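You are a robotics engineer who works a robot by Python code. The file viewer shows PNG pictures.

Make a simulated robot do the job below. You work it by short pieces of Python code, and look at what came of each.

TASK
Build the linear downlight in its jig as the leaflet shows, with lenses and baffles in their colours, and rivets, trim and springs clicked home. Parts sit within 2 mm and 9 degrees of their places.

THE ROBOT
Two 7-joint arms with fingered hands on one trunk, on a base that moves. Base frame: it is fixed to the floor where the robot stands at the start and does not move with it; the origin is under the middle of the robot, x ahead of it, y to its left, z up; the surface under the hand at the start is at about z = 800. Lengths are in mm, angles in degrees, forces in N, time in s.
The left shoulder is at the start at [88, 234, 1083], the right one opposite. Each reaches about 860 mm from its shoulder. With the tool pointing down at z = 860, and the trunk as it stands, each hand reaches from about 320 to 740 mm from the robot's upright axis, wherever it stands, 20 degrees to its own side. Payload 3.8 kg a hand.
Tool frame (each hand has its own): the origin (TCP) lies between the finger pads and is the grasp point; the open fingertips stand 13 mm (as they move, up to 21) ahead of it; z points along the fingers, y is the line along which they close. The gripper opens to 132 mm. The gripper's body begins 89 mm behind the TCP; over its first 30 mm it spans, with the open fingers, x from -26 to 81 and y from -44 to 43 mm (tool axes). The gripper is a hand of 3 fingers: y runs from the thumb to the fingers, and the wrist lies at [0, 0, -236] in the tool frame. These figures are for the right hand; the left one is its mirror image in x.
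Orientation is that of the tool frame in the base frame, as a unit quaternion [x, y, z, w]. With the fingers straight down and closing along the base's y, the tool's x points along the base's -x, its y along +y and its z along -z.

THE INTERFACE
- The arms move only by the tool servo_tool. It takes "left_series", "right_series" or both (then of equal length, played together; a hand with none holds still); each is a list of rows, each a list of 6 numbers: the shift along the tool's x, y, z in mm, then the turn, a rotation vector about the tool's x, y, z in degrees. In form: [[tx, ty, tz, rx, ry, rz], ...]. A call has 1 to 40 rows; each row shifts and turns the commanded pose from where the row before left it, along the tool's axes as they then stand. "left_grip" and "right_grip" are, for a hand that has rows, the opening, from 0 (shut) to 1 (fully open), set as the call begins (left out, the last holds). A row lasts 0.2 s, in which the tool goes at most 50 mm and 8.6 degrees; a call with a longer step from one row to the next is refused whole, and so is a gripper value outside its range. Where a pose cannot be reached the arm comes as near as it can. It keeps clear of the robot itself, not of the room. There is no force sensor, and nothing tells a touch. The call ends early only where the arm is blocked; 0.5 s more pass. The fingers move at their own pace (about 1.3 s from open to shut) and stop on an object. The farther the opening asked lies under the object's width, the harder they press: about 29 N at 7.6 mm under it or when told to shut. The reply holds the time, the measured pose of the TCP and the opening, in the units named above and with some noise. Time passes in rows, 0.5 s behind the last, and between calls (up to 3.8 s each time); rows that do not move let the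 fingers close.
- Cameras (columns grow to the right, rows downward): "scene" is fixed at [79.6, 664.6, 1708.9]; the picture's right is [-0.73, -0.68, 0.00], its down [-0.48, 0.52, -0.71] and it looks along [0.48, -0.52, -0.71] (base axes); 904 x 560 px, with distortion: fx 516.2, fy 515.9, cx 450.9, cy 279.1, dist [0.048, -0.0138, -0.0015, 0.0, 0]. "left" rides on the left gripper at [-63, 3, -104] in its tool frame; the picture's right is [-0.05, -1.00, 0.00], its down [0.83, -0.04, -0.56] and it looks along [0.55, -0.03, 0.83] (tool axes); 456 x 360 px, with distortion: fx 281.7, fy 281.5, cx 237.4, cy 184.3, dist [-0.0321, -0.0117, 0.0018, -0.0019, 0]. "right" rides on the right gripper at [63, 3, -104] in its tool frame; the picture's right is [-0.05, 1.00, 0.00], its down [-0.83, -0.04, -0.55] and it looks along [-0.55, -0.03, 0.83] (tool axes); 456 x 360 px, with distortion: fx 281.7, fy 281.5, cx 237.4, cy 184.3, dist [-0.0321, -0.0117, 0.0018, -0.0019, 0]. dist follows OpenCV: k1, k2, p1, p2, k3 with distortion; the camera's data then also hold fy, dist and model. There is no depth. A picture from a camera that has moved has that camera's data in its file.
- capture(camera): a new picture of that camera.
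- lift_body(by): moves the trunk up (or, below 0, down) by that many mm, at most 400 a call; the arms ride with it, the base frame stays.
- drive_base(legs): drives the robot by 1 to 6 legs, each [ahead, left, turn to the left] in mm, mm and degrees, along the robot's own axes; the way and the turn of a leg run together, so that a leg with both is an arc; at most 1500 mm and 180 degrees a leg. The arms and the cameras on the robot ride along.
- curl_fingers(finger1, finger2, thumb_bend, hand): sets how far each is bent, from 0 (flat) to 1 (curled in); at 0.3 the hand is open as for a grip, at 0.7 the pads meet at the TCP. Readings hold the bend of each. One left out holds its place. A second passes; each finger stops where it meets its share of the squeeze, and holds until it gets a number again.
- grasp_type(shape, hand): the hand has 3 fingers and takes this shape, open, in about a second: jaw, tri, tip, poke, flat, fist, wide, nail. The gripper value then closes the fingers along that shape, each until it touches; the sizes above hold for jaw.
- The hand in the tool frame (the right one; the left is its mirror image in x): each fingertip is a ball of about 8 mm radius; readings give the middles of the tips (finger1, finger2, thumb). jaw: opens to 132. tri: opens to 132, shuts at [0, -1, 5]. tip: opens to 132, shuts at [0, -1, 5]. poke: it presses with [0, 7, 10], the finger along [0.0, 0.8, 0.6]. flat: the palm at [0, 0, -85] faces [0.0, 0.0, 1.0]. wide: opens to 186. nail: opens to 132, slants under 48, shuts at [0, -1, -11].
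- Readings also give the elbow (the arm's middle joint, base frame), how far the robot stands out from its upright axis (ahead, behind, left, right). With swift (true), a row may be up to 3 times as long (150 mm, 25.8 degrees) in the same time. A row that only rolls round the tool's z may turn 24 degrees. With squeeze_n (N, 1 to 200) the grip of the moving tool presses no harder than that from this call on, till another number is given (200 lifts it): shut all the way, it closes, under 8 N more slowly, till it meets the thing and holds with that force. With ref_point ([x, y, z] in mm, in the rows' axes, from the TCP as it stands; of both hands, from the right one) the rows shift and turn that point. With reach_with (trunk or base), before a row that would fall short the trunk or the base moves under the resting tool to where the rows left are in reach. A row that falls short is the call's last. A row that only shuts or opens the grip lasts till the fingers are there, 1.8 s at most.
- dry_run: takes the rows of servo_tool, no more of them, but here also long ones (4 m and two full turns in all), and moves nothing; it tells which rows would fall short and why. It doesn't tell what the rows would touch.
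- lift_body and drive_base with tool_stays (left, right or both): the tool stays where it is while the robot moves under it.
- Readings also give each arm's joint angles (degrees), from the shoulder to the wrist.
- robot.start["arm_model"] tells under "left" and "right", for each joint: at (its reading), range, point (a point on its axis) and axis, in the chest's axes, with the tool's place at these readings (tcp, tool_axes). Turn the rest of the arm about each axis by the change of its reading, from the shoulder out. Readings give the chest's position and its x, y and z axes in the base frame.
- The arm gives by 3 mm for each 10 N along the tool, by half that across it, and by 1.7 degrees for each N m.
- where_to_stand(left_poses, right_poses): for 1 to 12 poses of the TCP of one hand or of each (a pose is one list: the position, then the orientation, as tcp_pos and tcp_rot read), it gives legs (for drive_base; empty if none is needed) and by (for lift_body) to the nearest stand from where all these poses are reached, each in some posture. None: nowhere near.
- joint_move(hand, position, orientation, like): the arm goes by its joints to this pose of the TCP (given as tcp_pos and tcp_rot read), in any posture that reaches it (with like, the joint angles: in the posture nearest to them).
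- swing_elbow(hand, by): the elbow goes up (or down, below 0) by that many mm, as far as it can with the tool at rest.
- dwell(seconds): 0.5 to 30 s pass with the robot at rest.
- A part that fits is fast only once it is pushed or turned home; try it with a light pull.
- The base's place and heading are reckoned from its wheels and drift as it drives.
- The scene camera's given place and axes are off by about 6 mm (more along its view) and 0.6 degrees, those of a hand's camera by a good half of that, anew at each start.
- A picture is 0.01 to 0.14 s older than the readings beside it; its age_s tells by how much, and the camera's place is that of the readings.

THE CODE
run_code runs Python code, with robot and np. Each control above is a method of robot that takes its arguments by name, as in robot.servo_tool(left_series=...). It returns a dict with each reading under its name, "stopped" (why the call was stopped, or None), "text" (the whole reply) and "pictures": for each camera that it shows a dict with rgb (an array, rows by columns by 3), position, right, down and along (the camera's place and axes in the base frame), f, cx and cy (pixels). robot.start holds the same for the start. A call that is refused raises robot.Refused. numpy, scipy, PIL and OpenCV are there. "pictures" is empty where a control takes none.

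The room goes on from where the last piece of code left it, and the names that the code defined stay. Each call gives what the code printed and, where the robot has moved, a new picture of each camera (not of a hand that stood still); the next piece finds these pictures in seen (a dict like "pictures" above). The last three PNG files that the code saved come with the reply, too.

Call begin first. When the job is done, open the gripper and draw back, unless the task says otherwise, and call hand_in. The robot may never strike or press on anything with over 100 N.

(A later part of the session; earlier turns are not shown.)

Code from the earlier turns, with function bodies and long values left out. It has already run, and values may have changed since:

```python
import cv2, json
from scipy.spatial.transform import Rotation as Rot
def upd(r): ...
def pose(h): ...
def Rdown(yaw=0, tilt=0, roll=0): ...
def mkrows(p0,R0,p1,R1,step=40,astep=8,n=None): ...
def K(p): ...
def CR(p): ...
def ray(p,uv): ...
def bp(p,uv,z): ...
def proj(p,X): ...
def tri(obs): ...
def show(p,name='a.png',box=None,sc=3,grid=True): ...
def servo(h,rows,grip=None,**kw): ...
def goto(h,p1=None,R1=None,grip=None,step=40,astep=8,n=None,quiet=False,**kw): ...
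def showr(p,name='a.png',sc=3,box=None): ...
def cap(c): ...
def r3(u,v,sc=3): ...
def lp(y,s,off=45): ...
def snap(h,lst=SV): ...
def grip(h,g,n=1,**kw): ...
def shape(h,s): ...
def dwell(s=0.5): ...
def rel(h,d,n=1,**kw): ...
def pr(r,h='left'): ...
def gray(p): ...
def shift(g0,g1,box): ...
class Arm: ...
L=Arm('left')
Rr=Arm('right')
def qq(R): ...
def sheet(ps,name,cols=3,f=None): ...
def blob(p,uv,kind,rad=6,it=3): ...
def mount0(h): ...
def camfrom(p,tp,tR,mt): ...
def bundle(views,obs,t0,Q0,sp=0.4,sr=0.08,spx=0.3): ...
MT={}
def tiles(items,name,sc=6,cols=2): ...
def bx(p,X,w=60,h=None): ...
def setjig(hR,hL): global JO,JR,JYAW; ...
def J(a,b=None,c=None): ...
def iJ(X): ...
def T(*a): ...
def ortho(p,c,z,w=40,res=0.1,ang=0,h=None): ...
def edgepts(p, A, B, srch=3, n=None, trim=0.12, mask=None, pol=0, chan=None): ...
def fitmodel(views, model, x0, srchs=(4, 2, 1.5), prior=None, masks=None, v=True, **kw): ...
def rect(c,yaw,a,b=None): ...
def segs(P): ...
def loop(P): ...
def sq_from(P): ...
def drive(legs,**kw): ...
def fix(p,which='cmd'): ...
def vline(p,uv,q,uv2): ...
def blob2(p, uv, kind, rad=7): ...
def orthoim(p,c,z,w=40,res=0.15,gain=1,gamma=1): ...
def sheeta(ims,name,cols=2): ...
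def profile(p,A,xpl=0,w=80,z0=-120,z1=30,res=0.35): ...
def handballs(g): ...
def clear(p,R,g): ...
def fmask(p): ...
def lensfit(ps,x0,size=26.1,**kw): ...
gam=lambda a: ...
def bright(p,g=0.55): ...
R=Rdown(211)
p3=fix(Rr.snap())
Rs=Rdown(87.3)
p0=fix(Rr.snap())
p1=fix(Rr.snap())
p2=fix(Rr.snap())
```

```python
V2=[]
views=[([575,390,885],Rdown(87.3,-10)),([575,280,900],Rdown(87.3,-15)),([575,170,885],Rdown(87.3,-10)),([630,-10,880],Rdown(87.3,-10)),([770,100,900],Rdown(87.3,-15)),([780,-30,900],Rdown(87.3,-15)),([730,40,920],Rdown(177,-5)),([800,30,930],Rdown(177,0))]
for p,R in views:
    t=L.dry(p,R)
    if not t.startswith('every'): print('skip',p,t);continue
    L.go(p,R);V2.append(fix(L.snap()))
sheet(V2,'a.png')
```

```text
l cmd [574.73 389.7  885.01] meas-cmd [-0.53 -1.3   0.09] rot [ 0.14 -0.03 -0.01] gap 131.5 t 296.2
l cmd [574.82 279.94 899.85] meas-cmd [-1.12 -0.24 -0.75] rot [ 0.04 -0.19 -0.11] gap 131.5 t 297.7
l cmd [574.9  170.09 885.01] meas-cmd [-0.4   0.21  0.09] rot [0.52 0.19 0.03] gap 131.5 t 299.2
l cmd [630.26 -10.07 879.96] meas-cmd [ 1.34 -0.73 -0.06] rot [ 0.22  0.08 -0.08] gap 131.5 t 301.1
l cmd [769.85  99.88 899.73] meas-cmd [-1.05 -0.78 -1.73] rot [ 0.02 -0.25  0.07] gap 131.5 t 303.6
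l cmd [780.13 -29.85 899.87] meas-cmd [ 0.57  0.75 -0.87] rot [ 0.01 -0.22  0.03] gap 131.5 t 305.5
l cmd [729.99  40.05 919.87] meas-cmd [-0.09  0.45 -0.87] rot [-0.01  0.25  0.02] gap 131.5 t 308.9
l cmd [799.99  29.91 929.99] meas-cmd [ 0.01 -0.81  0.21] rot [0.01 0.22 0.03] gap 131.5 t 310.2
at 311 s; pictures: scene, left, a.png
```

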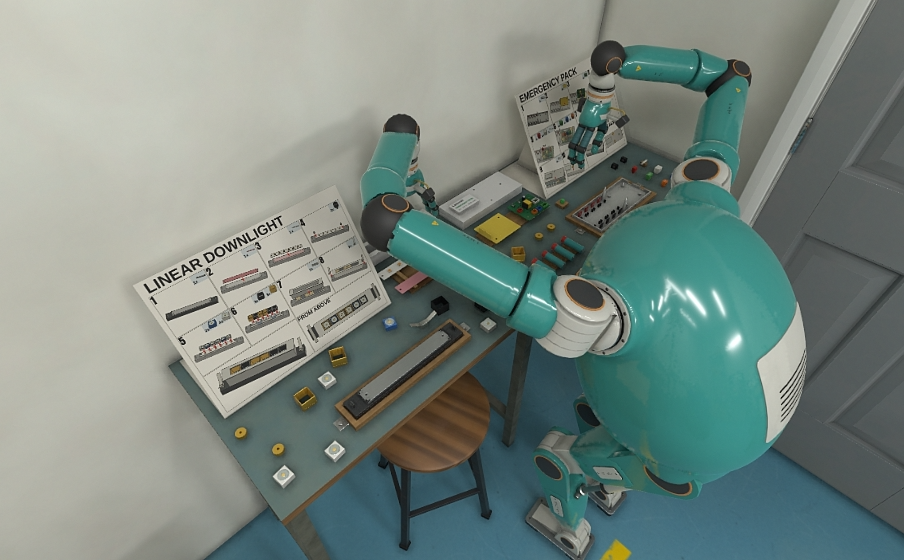

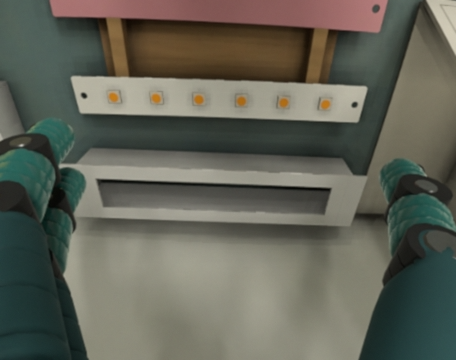

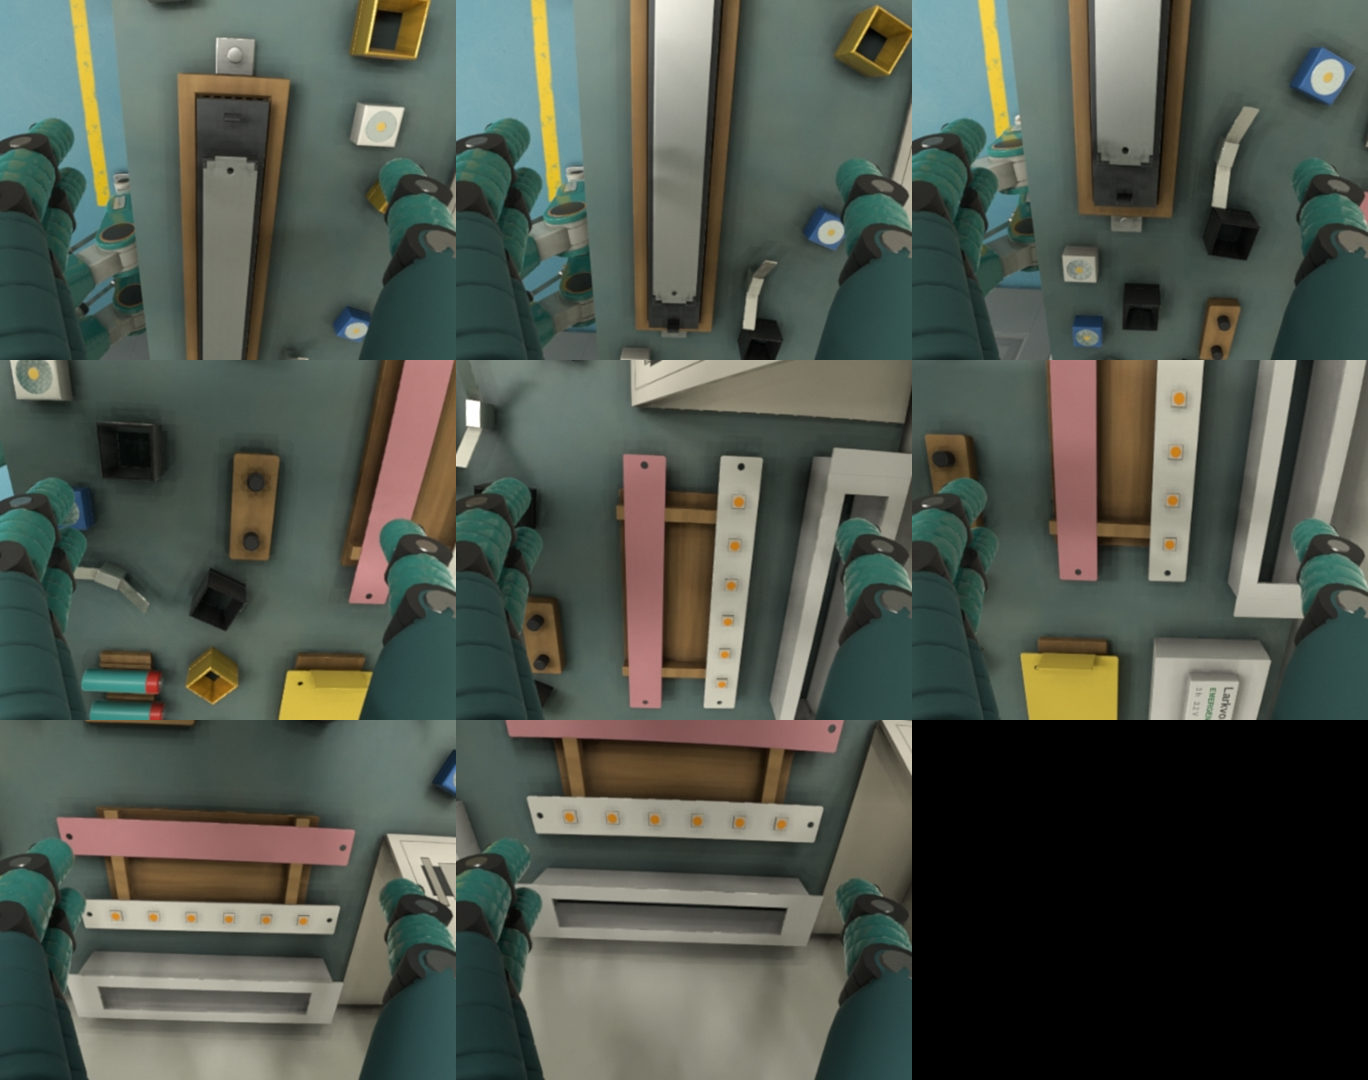

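```python
def B(i,uv,k='dark',r=6): return (V2[i],blob2(V2[i],uv,k,r))
def T2(nm,*o):
    X,e=tri(list(o));print(nm,X,e);return X
hL2=bp(V2[0],blob2(V2[0],(230,170),'dark'),832.44);hR2=T2('hR',B(1,(218,293),r=5),B(2,(213,150)));print(hL2,bp(V2[2],blob2(V2[2],(213,150),'dark'),832.44))
pL=T2('padL',B(4,(188,105),r=7),B(6,(342,128),r=7),B(7,(375,9),r=8));pR_=T2('padR',B(3,(368,236)),B(4,(189,342),r=5),B(5,(166,212)),B(6,(69,117),r=7))
bL=T2('brdL',B(4,(285,106),r=7),B(6,(329,200)),B(7,(354,104)));bR=T2('brdR',B(4,(263,342),r=5),B(5,(255,213)),B(6,(89,194)),B(7,(84,96)))
print(np.linalg.norm(pL-pR_),np.linalg.norm(bL-bR))
u6=[(303,200),(266,199),(228,198),(191,197),(153,196),(115,196)];u7=[(325,104),(283,103),(241,101),(199,99),(156,98),(113,97)];u4=[(282,142),(279,186),(275,226),(271,262),(268,294),(266,324)]
LED=[T2('led',B(6,a,'orange',7),B(7,b,'orange',8),B(4,c,'orange',8)) for a,b,c in zip(u6,u7,u4)]
cb=(bL+bR)/2;ub=(bL-bR)/np.linalg.norm(bL-bR);print([(l-cb)@ub for l in LED])
def rfit(vs,a,b,w,l):
    c=(a+b)/2;yw=np.degrees(np.arctan2(-(a-b)[0],(a-b)[1]))
    return fitmodel(vs,lambda x,p:segs(rect(x[:3],x[3],x[4],x[5])),list(c)+[yw,w,l],masks=[fmask(p) for p in vs])
xP=rfit([V2[i] for i in(3,4,5,6,7)],pL,pR_,28,220);xD=rfit([V2[i] for i in(4,5,6,7)],bL,bR,28,220)
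tiles([(V2[4],(160,85,320,165)),(V2[7],(290,60,450,140)),(V2[6],(270,80,430,160)),(V2[3],(200,80,360,210))],'a.png',5)
```

```text
hR [563.91 166.08 836.04] [array([-0.4,  0. ]), array([ 0.5, -0. ])]
[573.38 371.63 832.44] [563.34 164.98 832.44]
padL [740.63 123.81 817.5 ] [array([0.2, 0.4]), array([-0.1, -0.5]), array([0.4, 0.4])]
padR [731.   -82.61 818.82] [array([0.6, 0.2]), array([0.1, 0.1]), array([ 0.5, -0.9]), array([-1., -1.])]
brdL [805.5  123.31 818.14] [array([-0. ,  0.2]), array([-0.3, -0.3]), array([0.4, 0.4])]
brdR [797.99 -82.88 819.96] [array([-0.1,  0.2]), array([ 0.4, -1. ]), array([-0.4, -0.3]), array([-0.5,  0.2])]
206.6559941950614 206.33847777954676
led [804.68  99.73 820.68] [array([-0.2, -0.4]), array([0.4, 0.5]), array([-0. ,  0.3])]
led [803.57  67.71 820.89] [array([-0.2, -0.4]), array([0.4, 0.5]), array([-0. ,  0.2])]
led [802.45  35.77 821.09] [array([-0.2, -0.4]), array([0.4, 0.4]), array([0. , 0.2])]
led [801.24   3.99 821.51] [array([-0.1, -0.3]), array([0.3, 0.5]), array([-0.1,  0.2])]
led [800.11 -27.74 821.8 ] [array([-0.1, -0.3]), array([0.3, 0.4]), array([-0.1,  0.1])]
led [798.92 -59.31 822.19] [array([-0.1, -0.2]), array([0.2, 0.3]), array([-0.1,  0.1])]
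[np.float64(79.55527448037151), np.float64(47.51410161245891), np.float64(15.55060539049883), np.float64(-16.255543837168652), np.float64(-48.00540806893857), np.float64(-79.60155650942023)]
fit [735.67  20.32 817.67  -2.72  28.53 220.67] n 416 med|r| 0.43
fit [801.27  20.5  820.25  -1.93  28.41 219.32] n 378 med|r| 0.28
at 311 s; pictures: a.png
```

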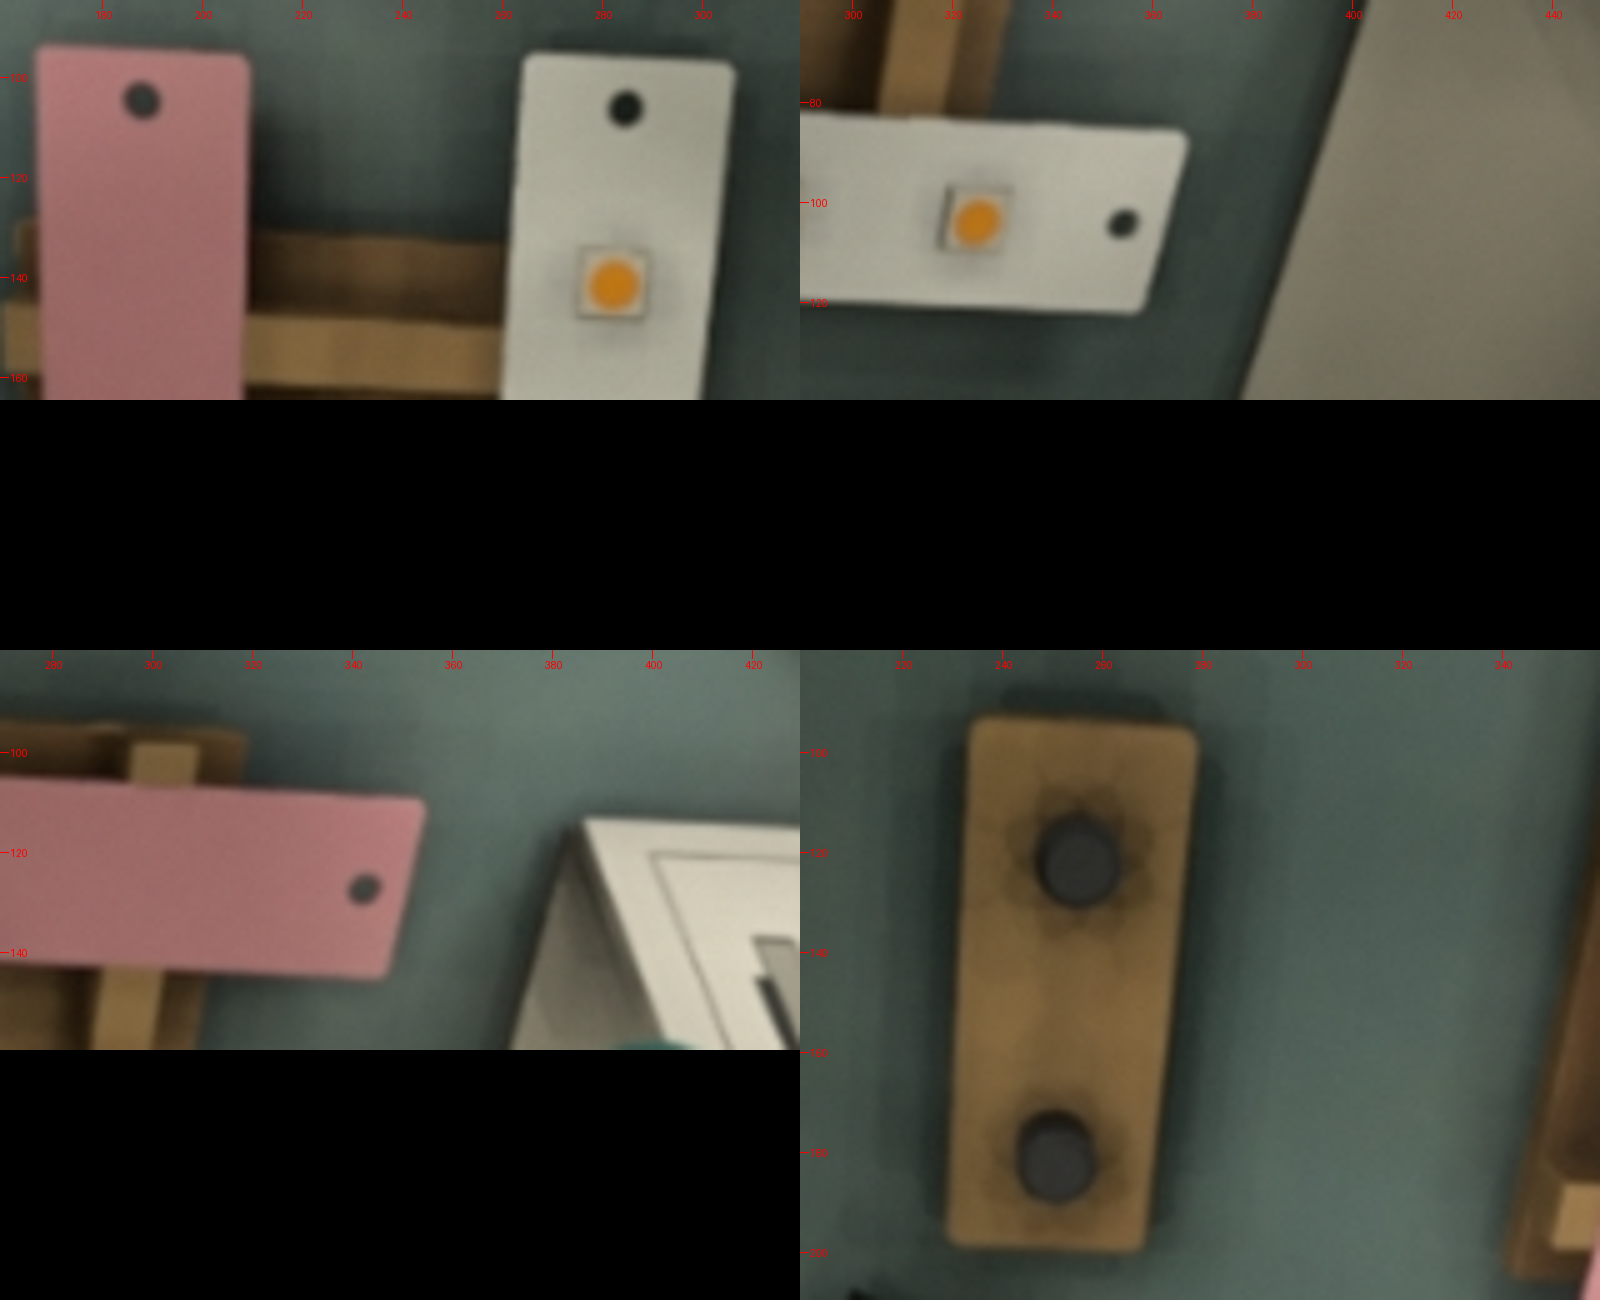

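```python
tiles([(V2[7],(40,130,220,260)),(V2[7],(260,130,440,260)),(V2[6],(40,210,220,340)),(V2[6],(240,210,420,340)),(V2[4],(300,70,456,200)),(V2[5],(290,150,456,280))],'a.png',4)
tiles([(V2[2],(275,285,345,360)),(V2[4],(50,230,120,320)),(V2[5],(0,65,70,140))],'b.png',8,3)
```

```text
at 311 s; pictures: a.png, b.png
```

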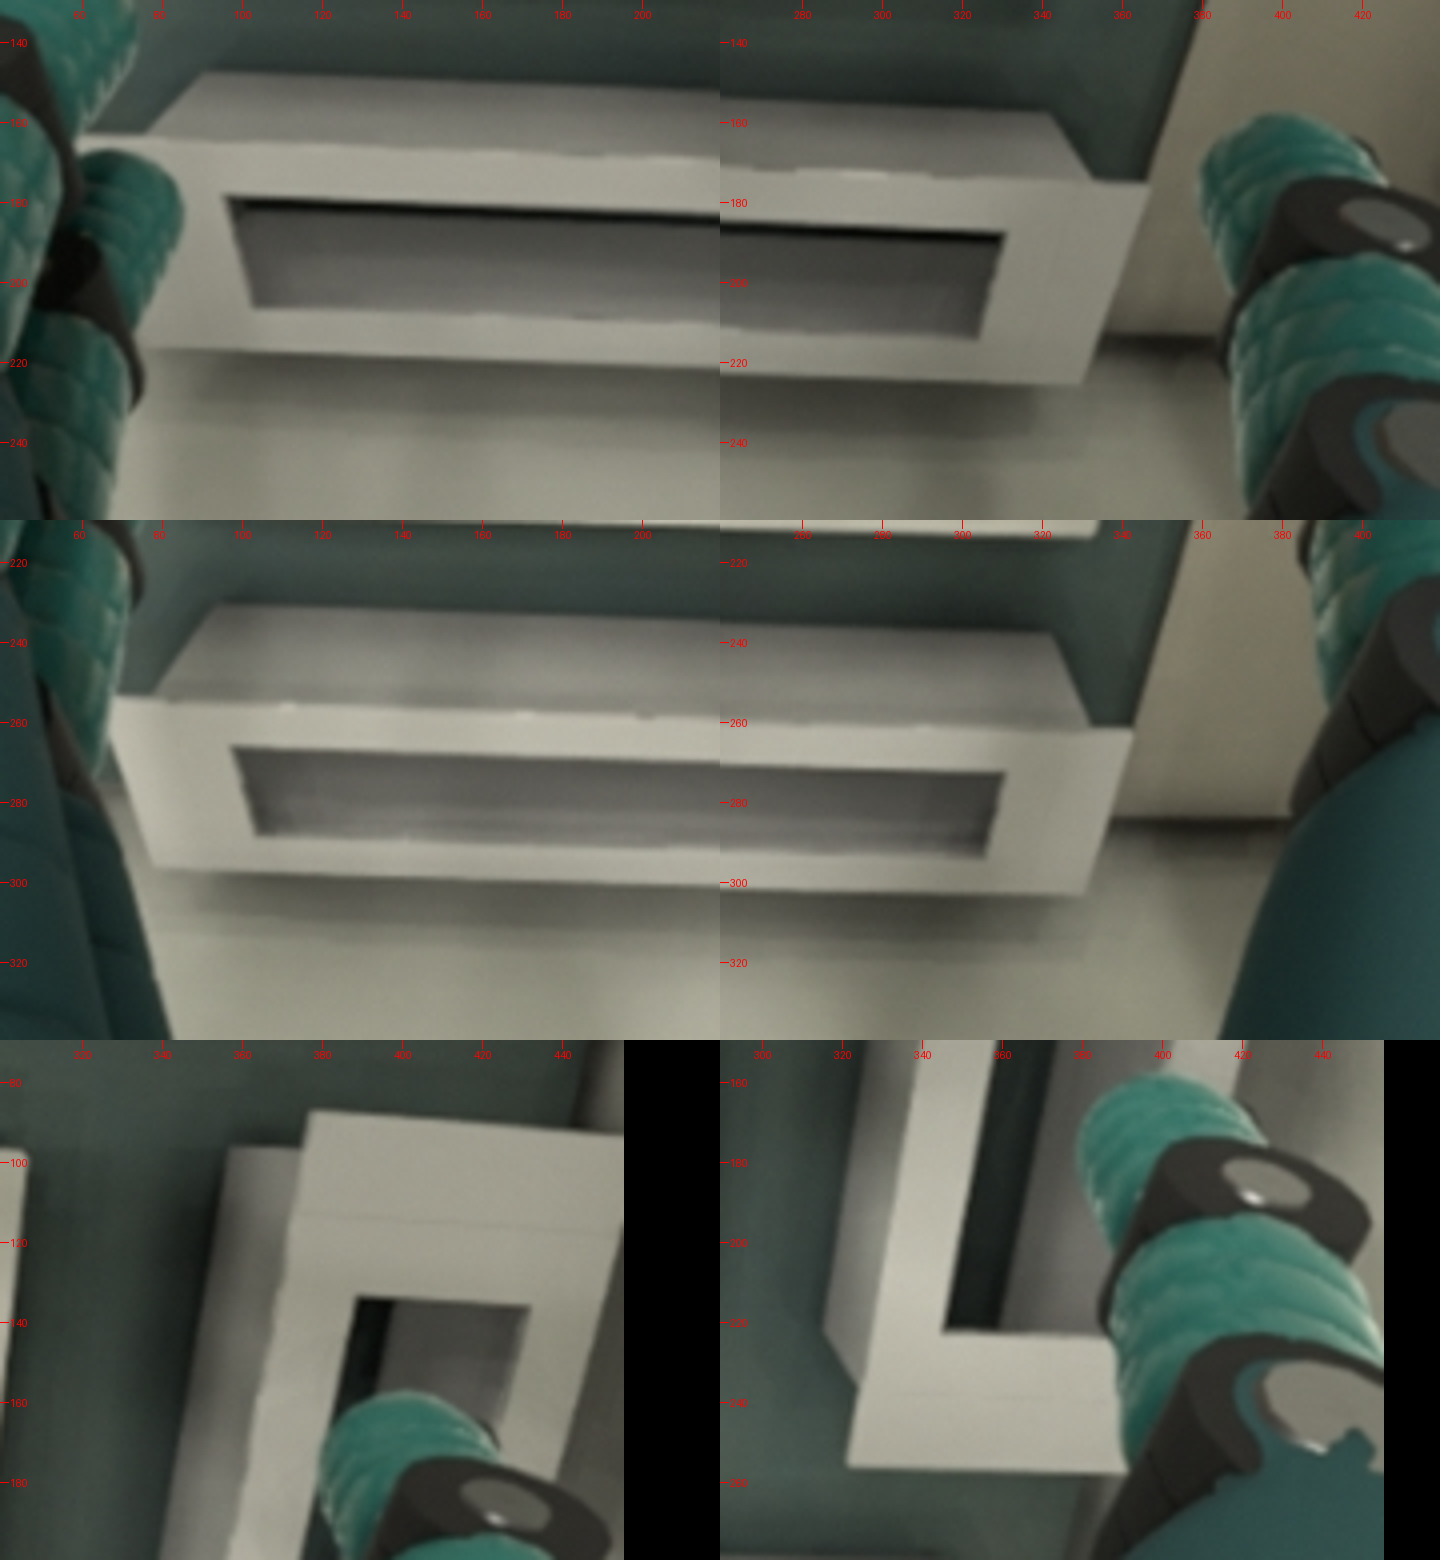

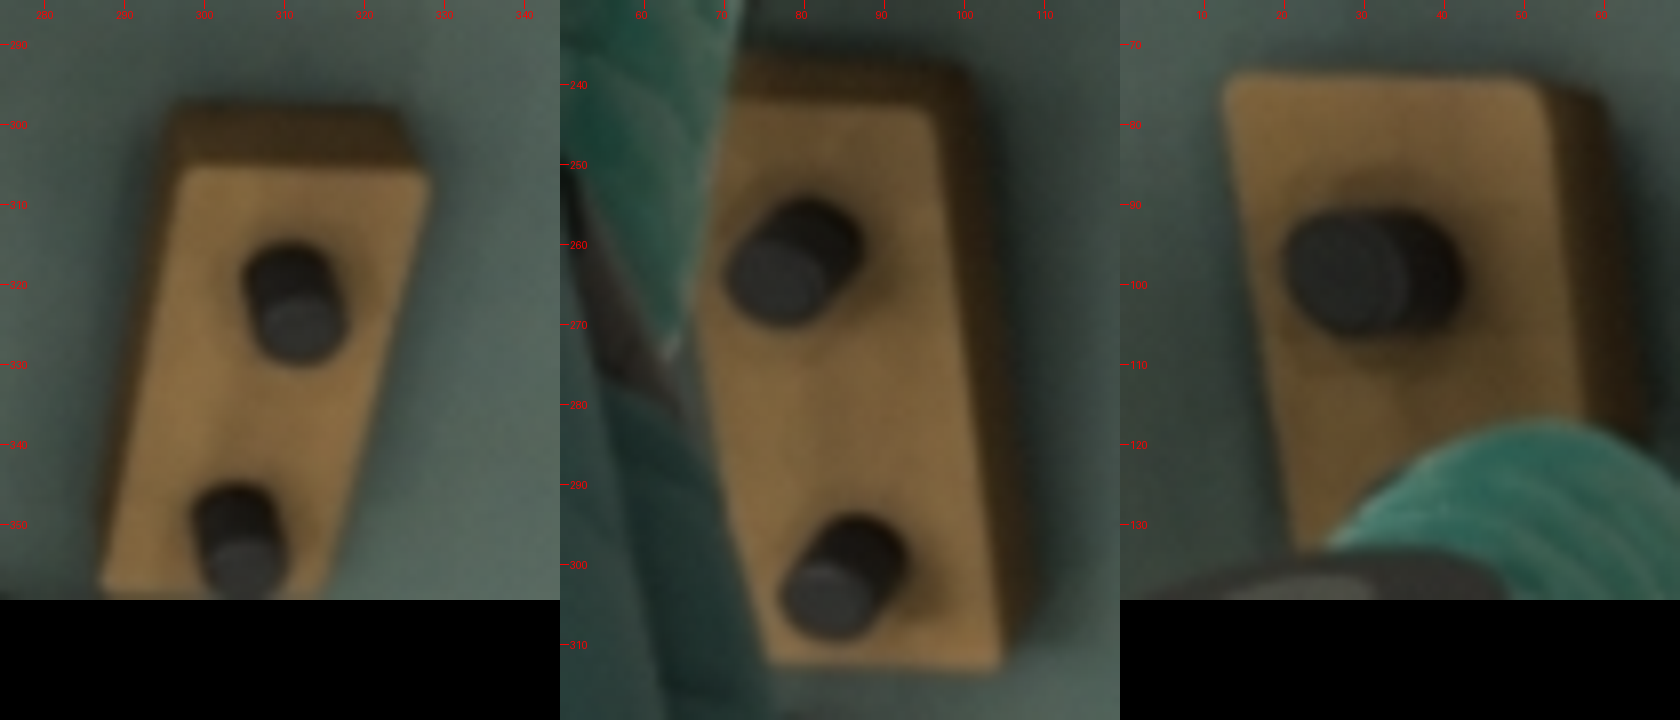

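```python
def T3(nm,*a): return T2(nm,*[(V2[i],uv) for i,uv in a])
T3('flange nearL',(7,(367,175.5)),(6,(343,261.5)),(4,(377,87)))
T3('flange farL',(7,(350,225.5)),(6,(330.5,303)))
T3('flange farR',(6,(78,296.5)),(7,(71,216.5)))
T3('flange nearR',(6,(64.5,253)),(5,(321,256)))
T3('open nearL',(7,(331.5,187.5)),(6,(311,272.5)),(4,(388.5,133)))
T3('open farL',(7,(324.5,214.5)),(6,(306,294)),(4,(432.5,135.5)))
T3('open nearR',(7,(95,177.5)),(6,(97,265.5)),(5,(345,222.5)))
T3('bot nearL',(7,(342,157.5)),(6,(322.5,237.5)),(4,(356.5,96)))
T3('bot nearR',(7,(90,147.3)),(6,(93.5,230.3)),(5,(315,221.5)))
rv1=T3('riv1 top',(3,(255,122.5)),(2,(312,325.5)),(4,(76.5,265)),(5,(27.5,98.5)))
rv2=T3('riv2 top',(3,(250.7,182)),(2,(305,356)),(4,(83,304.7)))
T3('riv1 base',(2,(310.5,319.3)),(4,(81,259.5)),(5,(35,98.7)))
T3('holder',(3,(233.5,93)),(2,(297,305)),(5,(12,73.5)))
print(np.linalg.norm(bp(V2[3],(246.5,122.5),rv1[2])-bp(V2[3],(263.5,122.5),rv1[2])))
```

```text
flange nearL [855.04 136.63 842.18] [array([0.5, 0.3]), array([-0.5, -0.1]), array([-0.3, -0.2])]
flange farL [903.93 132.45 846.76] [array([0.5, 0.2]), array([-0.4, -0.2])]
flange farR [ 888.3  -103.1   852.43] [array([-2.1,  0.6]), array([ 2.3, -0.5])]
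flange nearR [ 842.94 -105.22  844.15] [array([-1.1,  0.1]), array([ 0.2, -1.2])]
open nearL [866.08 109.58 843.49] [array([0.4, 0.5]), array([-0.1, -0.6]), array([0.1, 0.4])]
open farL [894.5  108.67 843.53] [array([0.2, 0.6]), array([-0.1, -0.4]), array([-0.4,  0.1])]
open nearR [855.88 -79.11 845.  ] [array([-0.3,  0.7]), array([-0.3, -0.3]), array([-0.3, -0.8])]
bot nearL [860.89 130.41 801.58] [array([0.4, 0.4]), array([-0.3, -0.4]), array([-0.1,  0.2])]
bot nearR [848.75 -98.16 805.1 ] [array([0.1, 0.1]), array([-0.6, -0. ]), array([ 0. , -0.5])]
riv1 top [644.87  -0.29 819.62] [array([1.2, 0.2]), array([-1.2,  0.4]), array([0.1, 0.2]), array([ 0.4, -1. ])]
riv2 top [643.27 -38.99 820.9 ] [array([1.2, 0.3]), array([-0.5, -0.3]), array([-0.5,  0.1])]
riv1 base [645.49  -0.34 812.79] [array([-0.8,  0.3]), array([0.5, 0.9]), array([ 0.4, -1.5])]
holder [631.64  16.04 811.57] [array([0.9, 0.1]), array([-0.9,  0.5]), array([ 0.5, -0.7])]
10.29116904565197
at 311 s; pictures: none, as the robot has not moved
```

```python
setjig(np.array([563.34,164.98,832.44]),np.array([573.38,371.63,832.44]));print(JO,JYAW)
RJ=Rdown(90+JYAW)
L.go([700,60,930],Rdown(130));shape('left','nail');L.grip(16,n=3)
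L.go(J(0,-55,50),RJ);L.go(J(0,-55,6),RJ,step=15)
def touchtest(A,dirv,steps,step,feat,kind='dark',fbox=(150,130,330,240)):
    p0=fix(A.snap());out=[p0]
    X=feat
    for i in range(steps):
        A.go(A.p+np.array(dirv)*step,learn=False,q=True);p=fix(A.snap());out.append(p)
    for p in out:
        uv=blob2(p,proj(p,X),kind,7)
        print(np.round(p['cmd'][0][2],2),'meas',round(p['meas'][0][2]-p['cmd'][0][2],1),'feat px off',uv-proj(p,X),'tips z',[t[2] for t in p['tips']])
    return out
TT=touchtest(L,[0,0,-1],5,1.5,J(0,-103.45,0))
tiles([(q,(130,100,340,270)) for q in TT],'a.png',2.5,3)
```

```text
[568.36 268.31 832.44] -2.781503258620445
l cmd [700.12  59.98 929.94] meas-cmd [ 1.38 -0.38 -0.84] rot [-0.2   0.09  0.19] gap 131.5 t 312.4
gap 16.1 [[-12.2, 15.7, -11.3], [12.2, 15.7, -10.9], [0.4, -16.9, -11.9]]
l cmd [565.83 213.45 882.41] meas-cmd [ 1.57  0.85 -0.41] rot [0.08 0.09 0.04] gap 16.0 t 318.6
l cmd [565.77 213.45 838.39] meas-cmd [ 1.03  0.95 -0.79] rot [0.08 0.24 0.03] gap 16.0 t 319.6
838.39 meas -0.3 feat px off [-1.84 -0.45] tips z [-11.3, -10.8, -11.9]
836.89 meas 0.1 feat px off [-1.91  0.21] tips z [-11.3, -10.8, -11.9]
835.39 meas 1.0 feat px off [-1.94 -0.63] tips z [-11.3, -10.8, -11.9]
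833.89 meas 0.9 feat px off [-1.94 -1.2 ] tips z [-11.3, -10.8, -11.9]
832.39 meas 0.6 feat px off [-1.9  -0.51] tips z [-11.3, -10.8, -11.9]
830.89 meas 0.0 feat px off [-2.03 -0.46] tips z [-11.3, -10.8, -11.9]
at 325 s; pictures: scene, left, a.png
```

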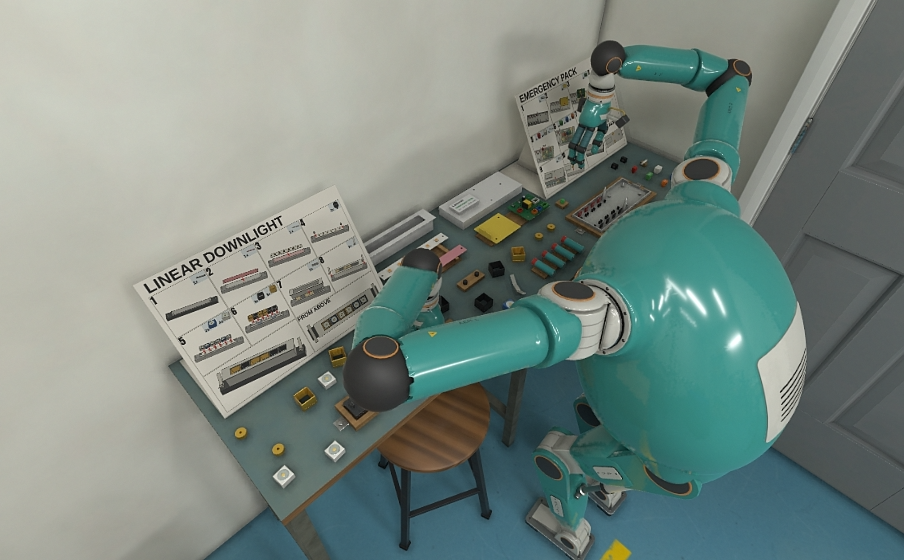

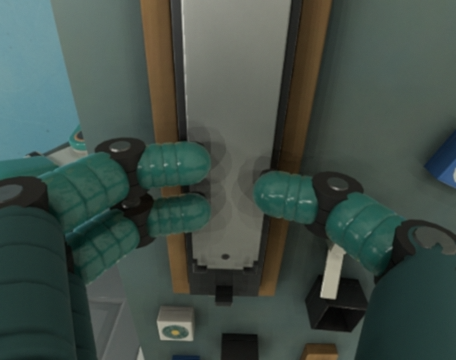

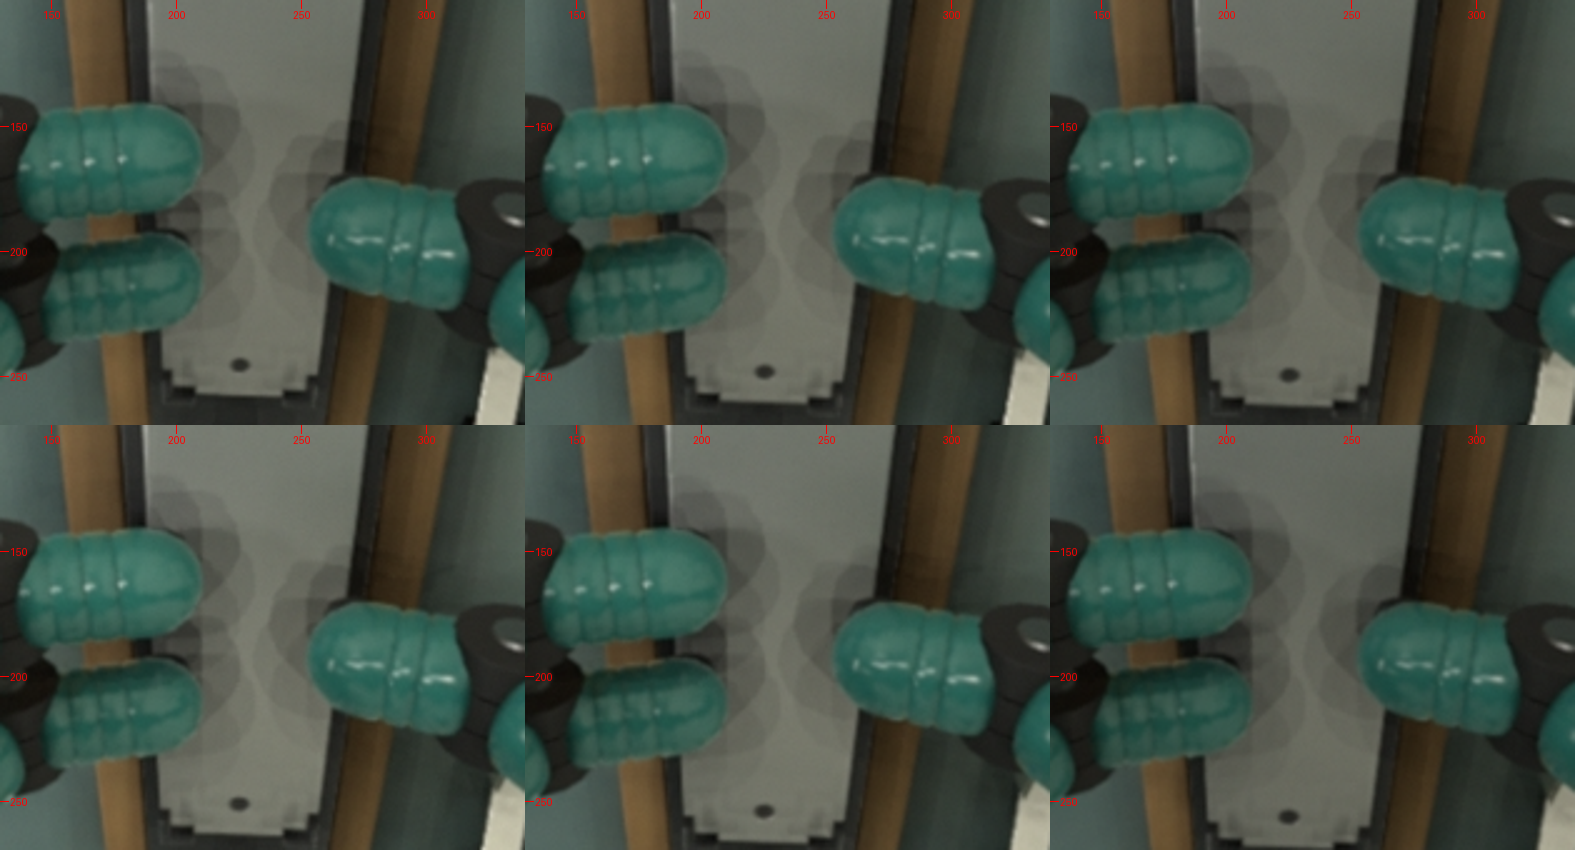

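```python
def fshift(p0,p1,box):
    a=gray(p0)[box[1]:box[3],box[0]:box[2]];b=gray(p1)[box[1]:box[3],box[0]:box[2]]
    W=np.eye(2,3,dtype=np.float32)
    try: cc,W=cv2.findTransformECC(a,b,W,cv2.MOTION_TRANSLATION,(3,100,1e-6),None,1)
    except Exception as e: return np.array([np.nan,np.nan])
    return W[:,2]
T2_=touchtest(L,[0,0,-1],5,1.1,J(0,-103.45,0))
for q in T2_: print(q['cmd'][0][2],fshift(TT[0],q,(148,152,200,180)),fshift(TT[0],q,(262,180,310,210)))
L.by([0,0,15],step=8)
```

```text
830.89 meas 0.1 feat px off [-2.08 -0.58] tips z [-11.3, -10.8, -11.9]
829.79 meas 0.1 feat px off [-2.02 -0.78] tips z [-11.3, -10.8, -11.9]
828.69 meas 0.5 feat px off [-2.01 -0.85] tips z [-11.3, -10.8, -11.9]
827.59 meas 1.2 feat px off [-2.29 -1.96] tips z [-11.3, -10.8, -11.9]
826.49 meas 2.4 feat px off [-2.2  -3.49] tips z [-11.3, -10.8, -11.9]
825.39 meas 3.6 feat px off [-1.92 -5.74] tips z [-11.3, -10.8, -11.9]
830.8933055793505 [-0.03  0.06] [-0.   -0.02]
829.7933055793504 [-0.06  0.05] [ 0.02 -0.03]
828.6933055793504 [-0.05  0.07] [-0.02 -0.01]
827.5933055793504 [-0.04  0.09] [-0.1   0.18]
826.4933055793504 [ 0.53 -0.14] [-0.12  0.23]
825.3933055793503 [ 0.66 -0.3 ] [-0.64 -0.12]
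l cmd [565.8  213.52 840.44] meas-cmd [0.5  0.78 0.56] rot [0.07 0.08 0.04] gap 16.6 t 331.0
at 331 s; pictures: scene, left
```

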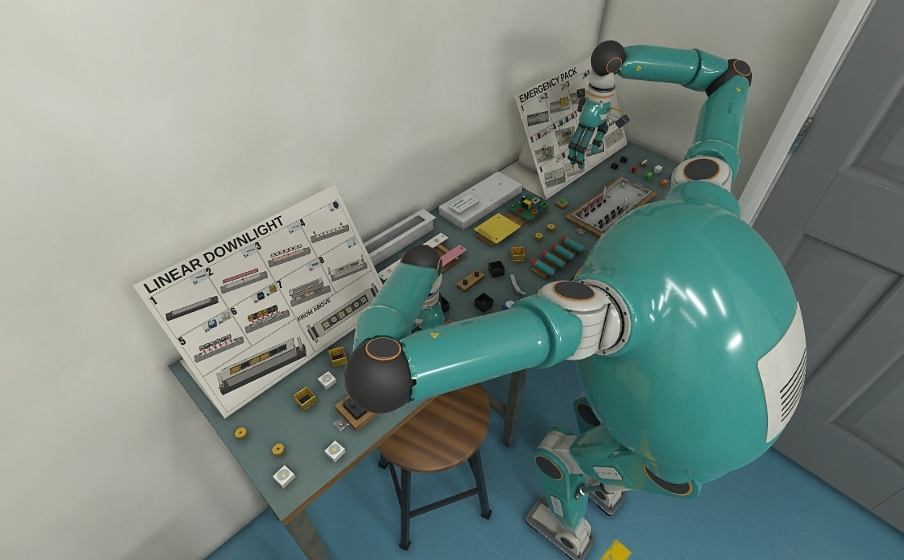

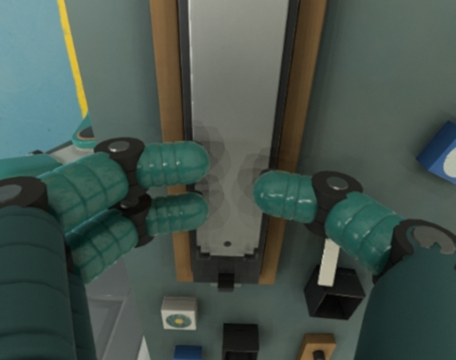

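```python
MT['left']=(MT['left'][0]+[0,0,0.8],MT['left'][1]);JO[2]=831.64
def stripfit(ps,x0,w=28,l=220,hole=103.5,fixz=False,v=True):
    x0=np.array(x0,float)
    def full(x): return np.array([x[0],x[1],x0[2] if fixz else x[3],x[2]])
    def model(x,p):
        f=full(x);P=rect(f[:3],f[3],w,l);S=[]
        for a,b in segs(P):
            n=4 if np.linalg.norm(a-b)>50 else 1
            S+=[(a+(b-a)*i/n,a+(b-a)*(i+1)/n) for i in range(n)]
        return S
    x=fitmodel(ps,model,list(x0[[0,1,3]])+([] if fixz else [x0[2]]),masks=[fmask(p) for p in ps],v=v);return full(x)
def holes(x,d=103.5): return np.array(x[:3])+Rot.from_euler('z',x[3],degrees=True).apply([[0,d,0],[0,-d,0]])
L.by([0,0,50],grip=40/132);L.go([700,60,890],RJ)
PV=[]
for dy,z in ((55,850),(-60,850),(0,850)):
    L.go([735.7+dy*0.047,20.5+dy,z],RJ,step=25);PV.append(fix(L.snap()))
xP=stripfit(PV,[735.7,20.4,817,-2.7])
for q in PV:
    x=stripfit([q],xP,fixz=True)
    for H in holes(xP):
        uv=proj(q,H)
        if 8<uv[1]<352: print('  hole',bp(q,blob2(q,uv,'dark',9),xP[2])-H)
sheet(PV,'a.png')
```

```text
l cmd [565.85 213.49 890.46] meas-cmd [ 0.85 -0.49  0.24] rot [0.07 0.07 0.04] gap 38.3 t 331.9
l cmd [699.93  59.9  890.16] meas-cmd [-1.13 -1.5   2.54] rot [0.01 0.01 0.03] gap 39.5 t 333.6
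l cmd [738.3   75.55 850.01] meas-cmd [0.2  0.85 0.09] rot [-0.16  0.    0.02] gap 39.5 t 334.8
l cmd [732.88 -39.46 850.02] meas-cmd [-0.18  0.66  0.18] rot [-0.   -0.16  0.02] gap 39.5 t 336.7
l cmd [735.73  20.46 849.96] meas-cmd [ 0.57 -0.76 -0.96] rot [-0.16 -0.15  0.03] gap 39.5 t 338.3
fit [736.01  20.2   -2.94 817.23] n 714 med|r| 0.41
fit [736.52  20.19  -2.64] n 305 med|r| 0.08
  hole [-0.06  0.03  0.  ]
  hole [-1.55 -5.85  0.  ]
fit [735.6   20.2   -2.64] n 182 med|r| 0.05
  hole [ -10.69 -259.79    0.  ]
  hole [ 0.17 -0.42  0.  ]
fit [735.78  20.09  -2.65] n 236 med|r| 0.1
  hole [-0.03 -0.62  0.  ]
at 339 s; pictures: scene, left, a.png
```

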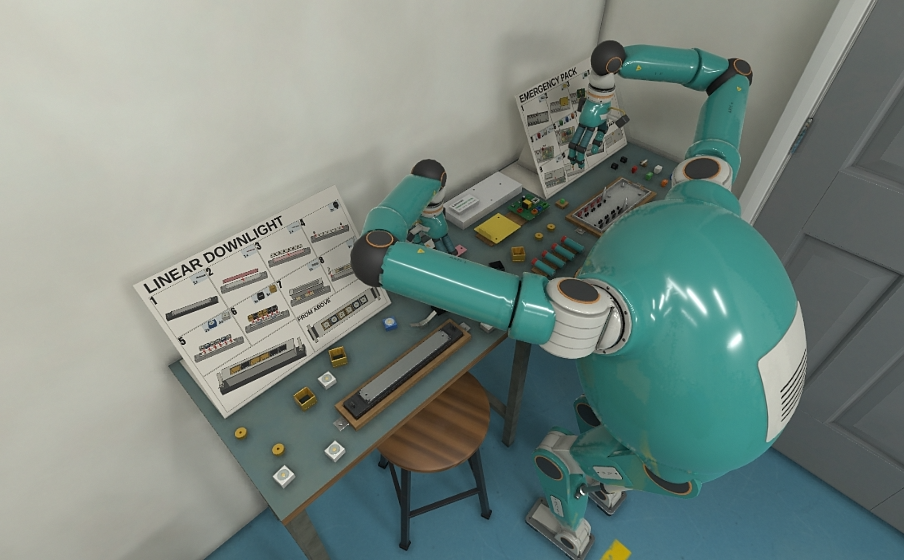

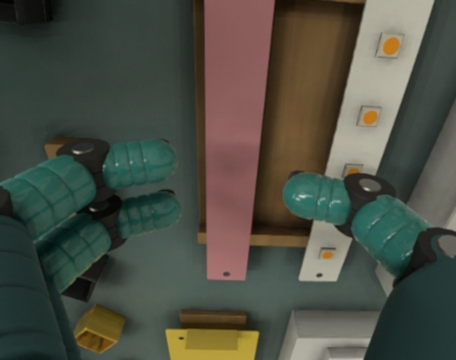

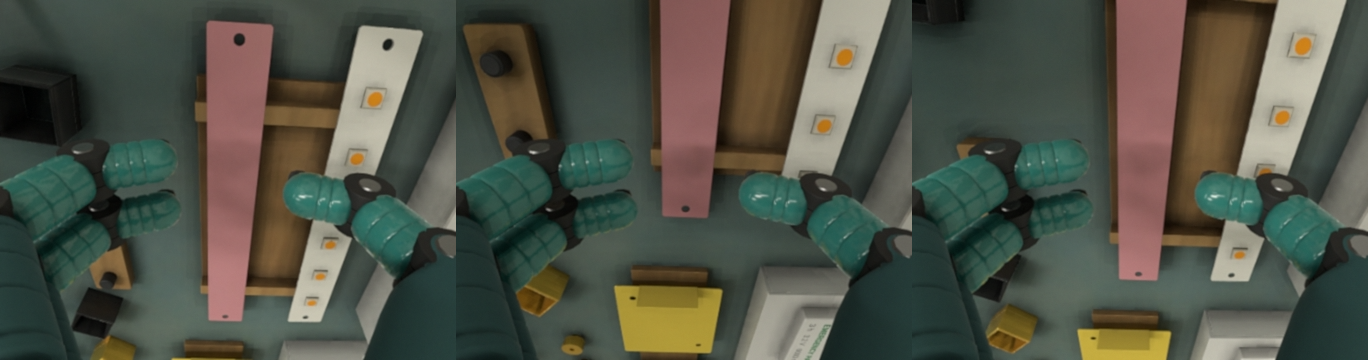

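```python
RP=Rdown(90-2.64);L.grip(35,n=3)
L.go([735.8,20.1,825],RP,step=12);L.go([735.8,20.1,810.5],RP,step=5);p1=fix(L.snap())
x1=stripfit([p1],[735.8,20.1,817.2,-2.64],fixz=True)
L.grip(0,n=4,squeeze_n=5);p2=fix(L.snap());x2=stripfit([p2],x1,fixz=True);L.rep()
tiles([(q,(130,100,340,330)) for q in(p1,p2)],'a.png',4)
```

```text
gap 34.0 [[-11.9, 24.5, -11.1], [11.7, 24.3, -10.5], [0.2, -26.6, -12.6]]
l cmd [735.9   20.04 825.08] meas-cmd [ 1.8  -0.94  1.02] rot [-0.15  0.01 -0.12] gap 34.0 t 340.8
l cmd [735.86  20.12 810.44] meas-cmd [ 1.04  0.38 -1.34] rot [-0.17 -0.15 -0.12] gap 34.0 t 341.7
fit [735.69  20.32  -2.49] n 239 med|r| 0.07
gap 22.3 [[-12.2, 18.3, -10.8], [12.5, 18.4, -10.8], [-0.5, -21.0, -12.5]]
fit [737.16  21.74  -2.12] n 209 med|r| 0.26
l cmd [735.86  20.12 810.44] meas-cmd [0.84 0.98 1.06] rot [-0.17 -0.15 -0.12] gap 22.3 t 344.3
at 344 s; pictures: scene, left, a.png
```

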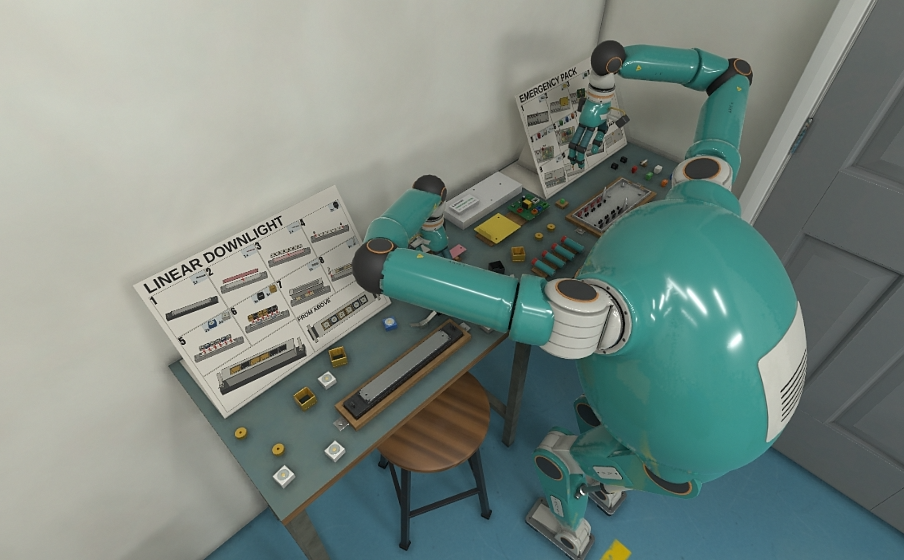

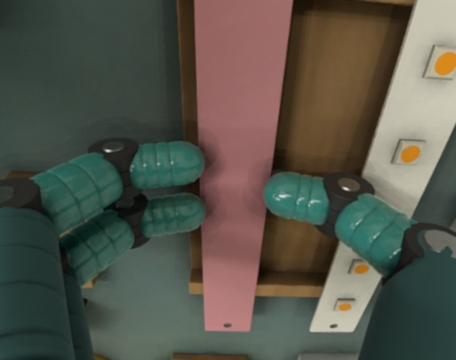

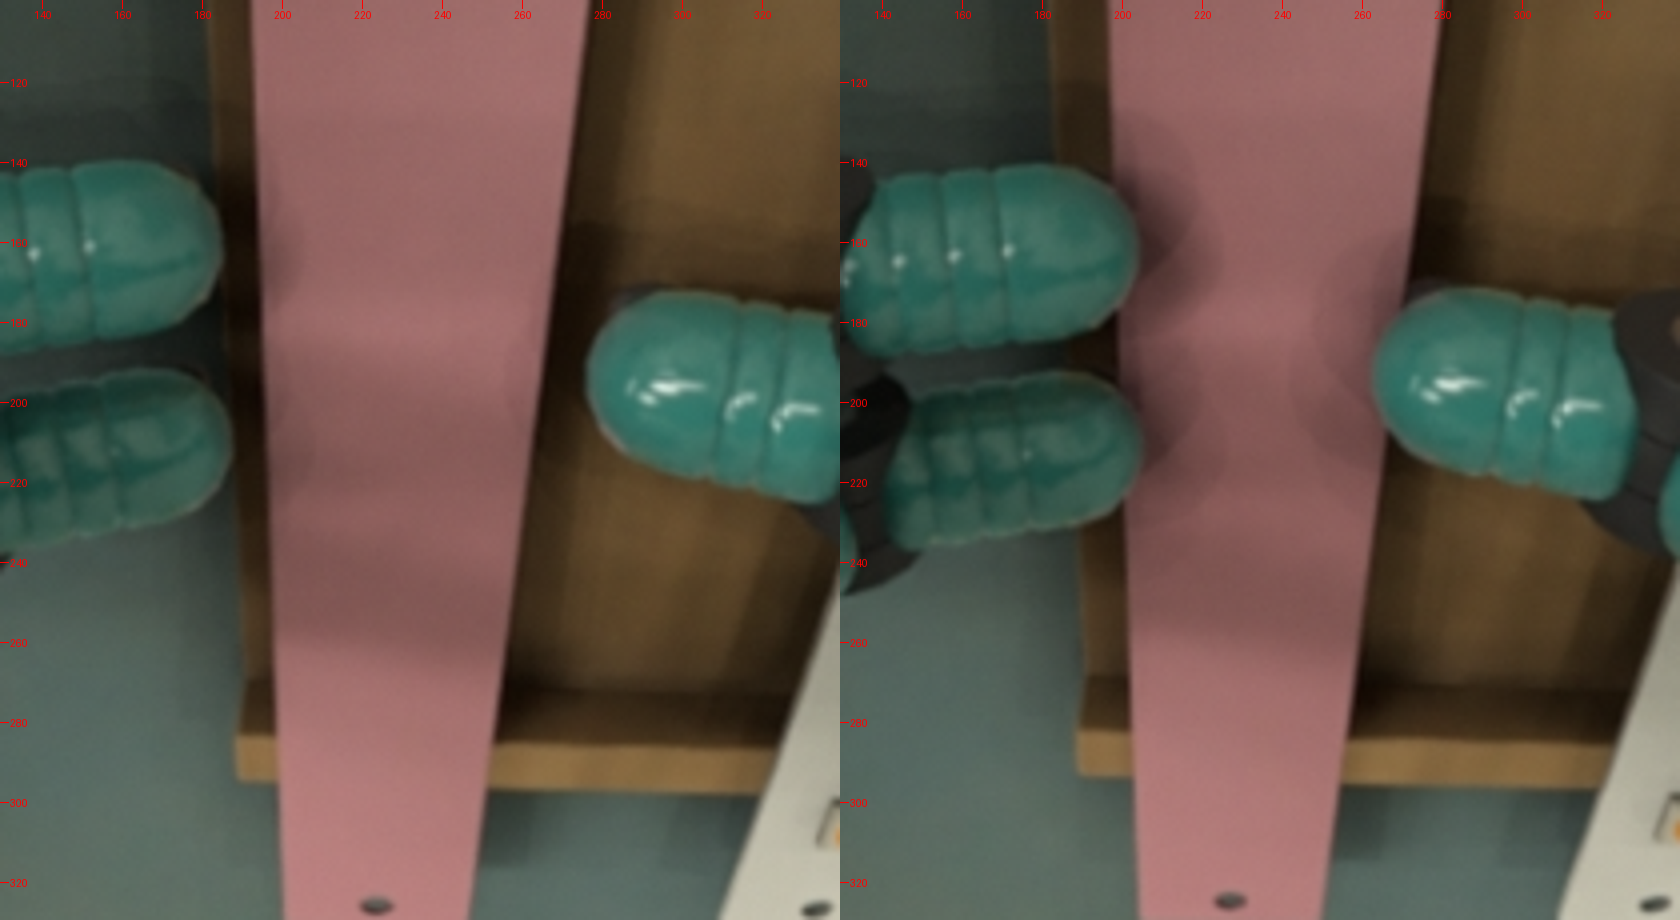

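```python
L.by([0,0,8],step=4);L.by([0,0,30],step=8);p3=fix(L.snap())
def toolcam(p):
    return camfrom(p,np.zeros(3),Rdown(90),MT[p['hand']])   # camera in a hand-fixed frame: x ahead, y along the jig, z up (for yaw 90)
def place6(x,P):
    return np.array(x[:3])+Rot.from_euler('zxy',[x[3],x[4],x[5]],degrees=True).apply(P)
def heldstrip(p,x0,prior,w=28,l=220,chan=None):
    q=toolcam(p);P0=rect([0,0,0],0,w,l)
    def model(x,_):
        S=[]
        for a,b in segs(place6(x,P0)):
            n=6 if np.linalg.norm(a-b)>50 else 1
            S+=[(a+(b-a)*i/n,a+(b-a)*(i+1)/n) for i in range(n)]
        return S
    x=fitmodel([q],model,x0,srchs=(5,2,1.5),prior=prior,masks=[fmask(p)],chan=chan)
    return x,q
pink=lambda a:(a[...,0]-a[...,1])*2
for pp in (p1,p2,p3):
    xh,q=heldstrip(pp,[0.7,0.2,6,0.2,0,0],[3,0.02,3,2,2,0.02])
tiles([(q,(130,0,340,360),[loop(place6(xh,rect([0,0,0],0,28,220)))])],'a.png',3)
```

```text
l cmd [735.92  20.16 818.48] meas-cmd [0.98 0.94 0.42] rot [-0.17 -0.14 -0.12] gap 19.5 t 345.2
l cmd [735.93  20.21 848.49] meas-cmd [0.27 1.09 0.11] rot [-0.16 -0.14 -0.12] gap 13.1 t 346.6
fit [-0.18  0.2   6.83  0.15  0.01  0.  ] n 310 med|r| 0.07
fit [ 1.27  0.2   5.96  0.51 -0.01 -0.  ] n 265 med|r| 0.05
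fit [ 1.79  0.2   5.76  0.84 -0.12 -0.  ] n 245 med|r| 0.08
at 347 s; pictures: scene, left, a.png
```

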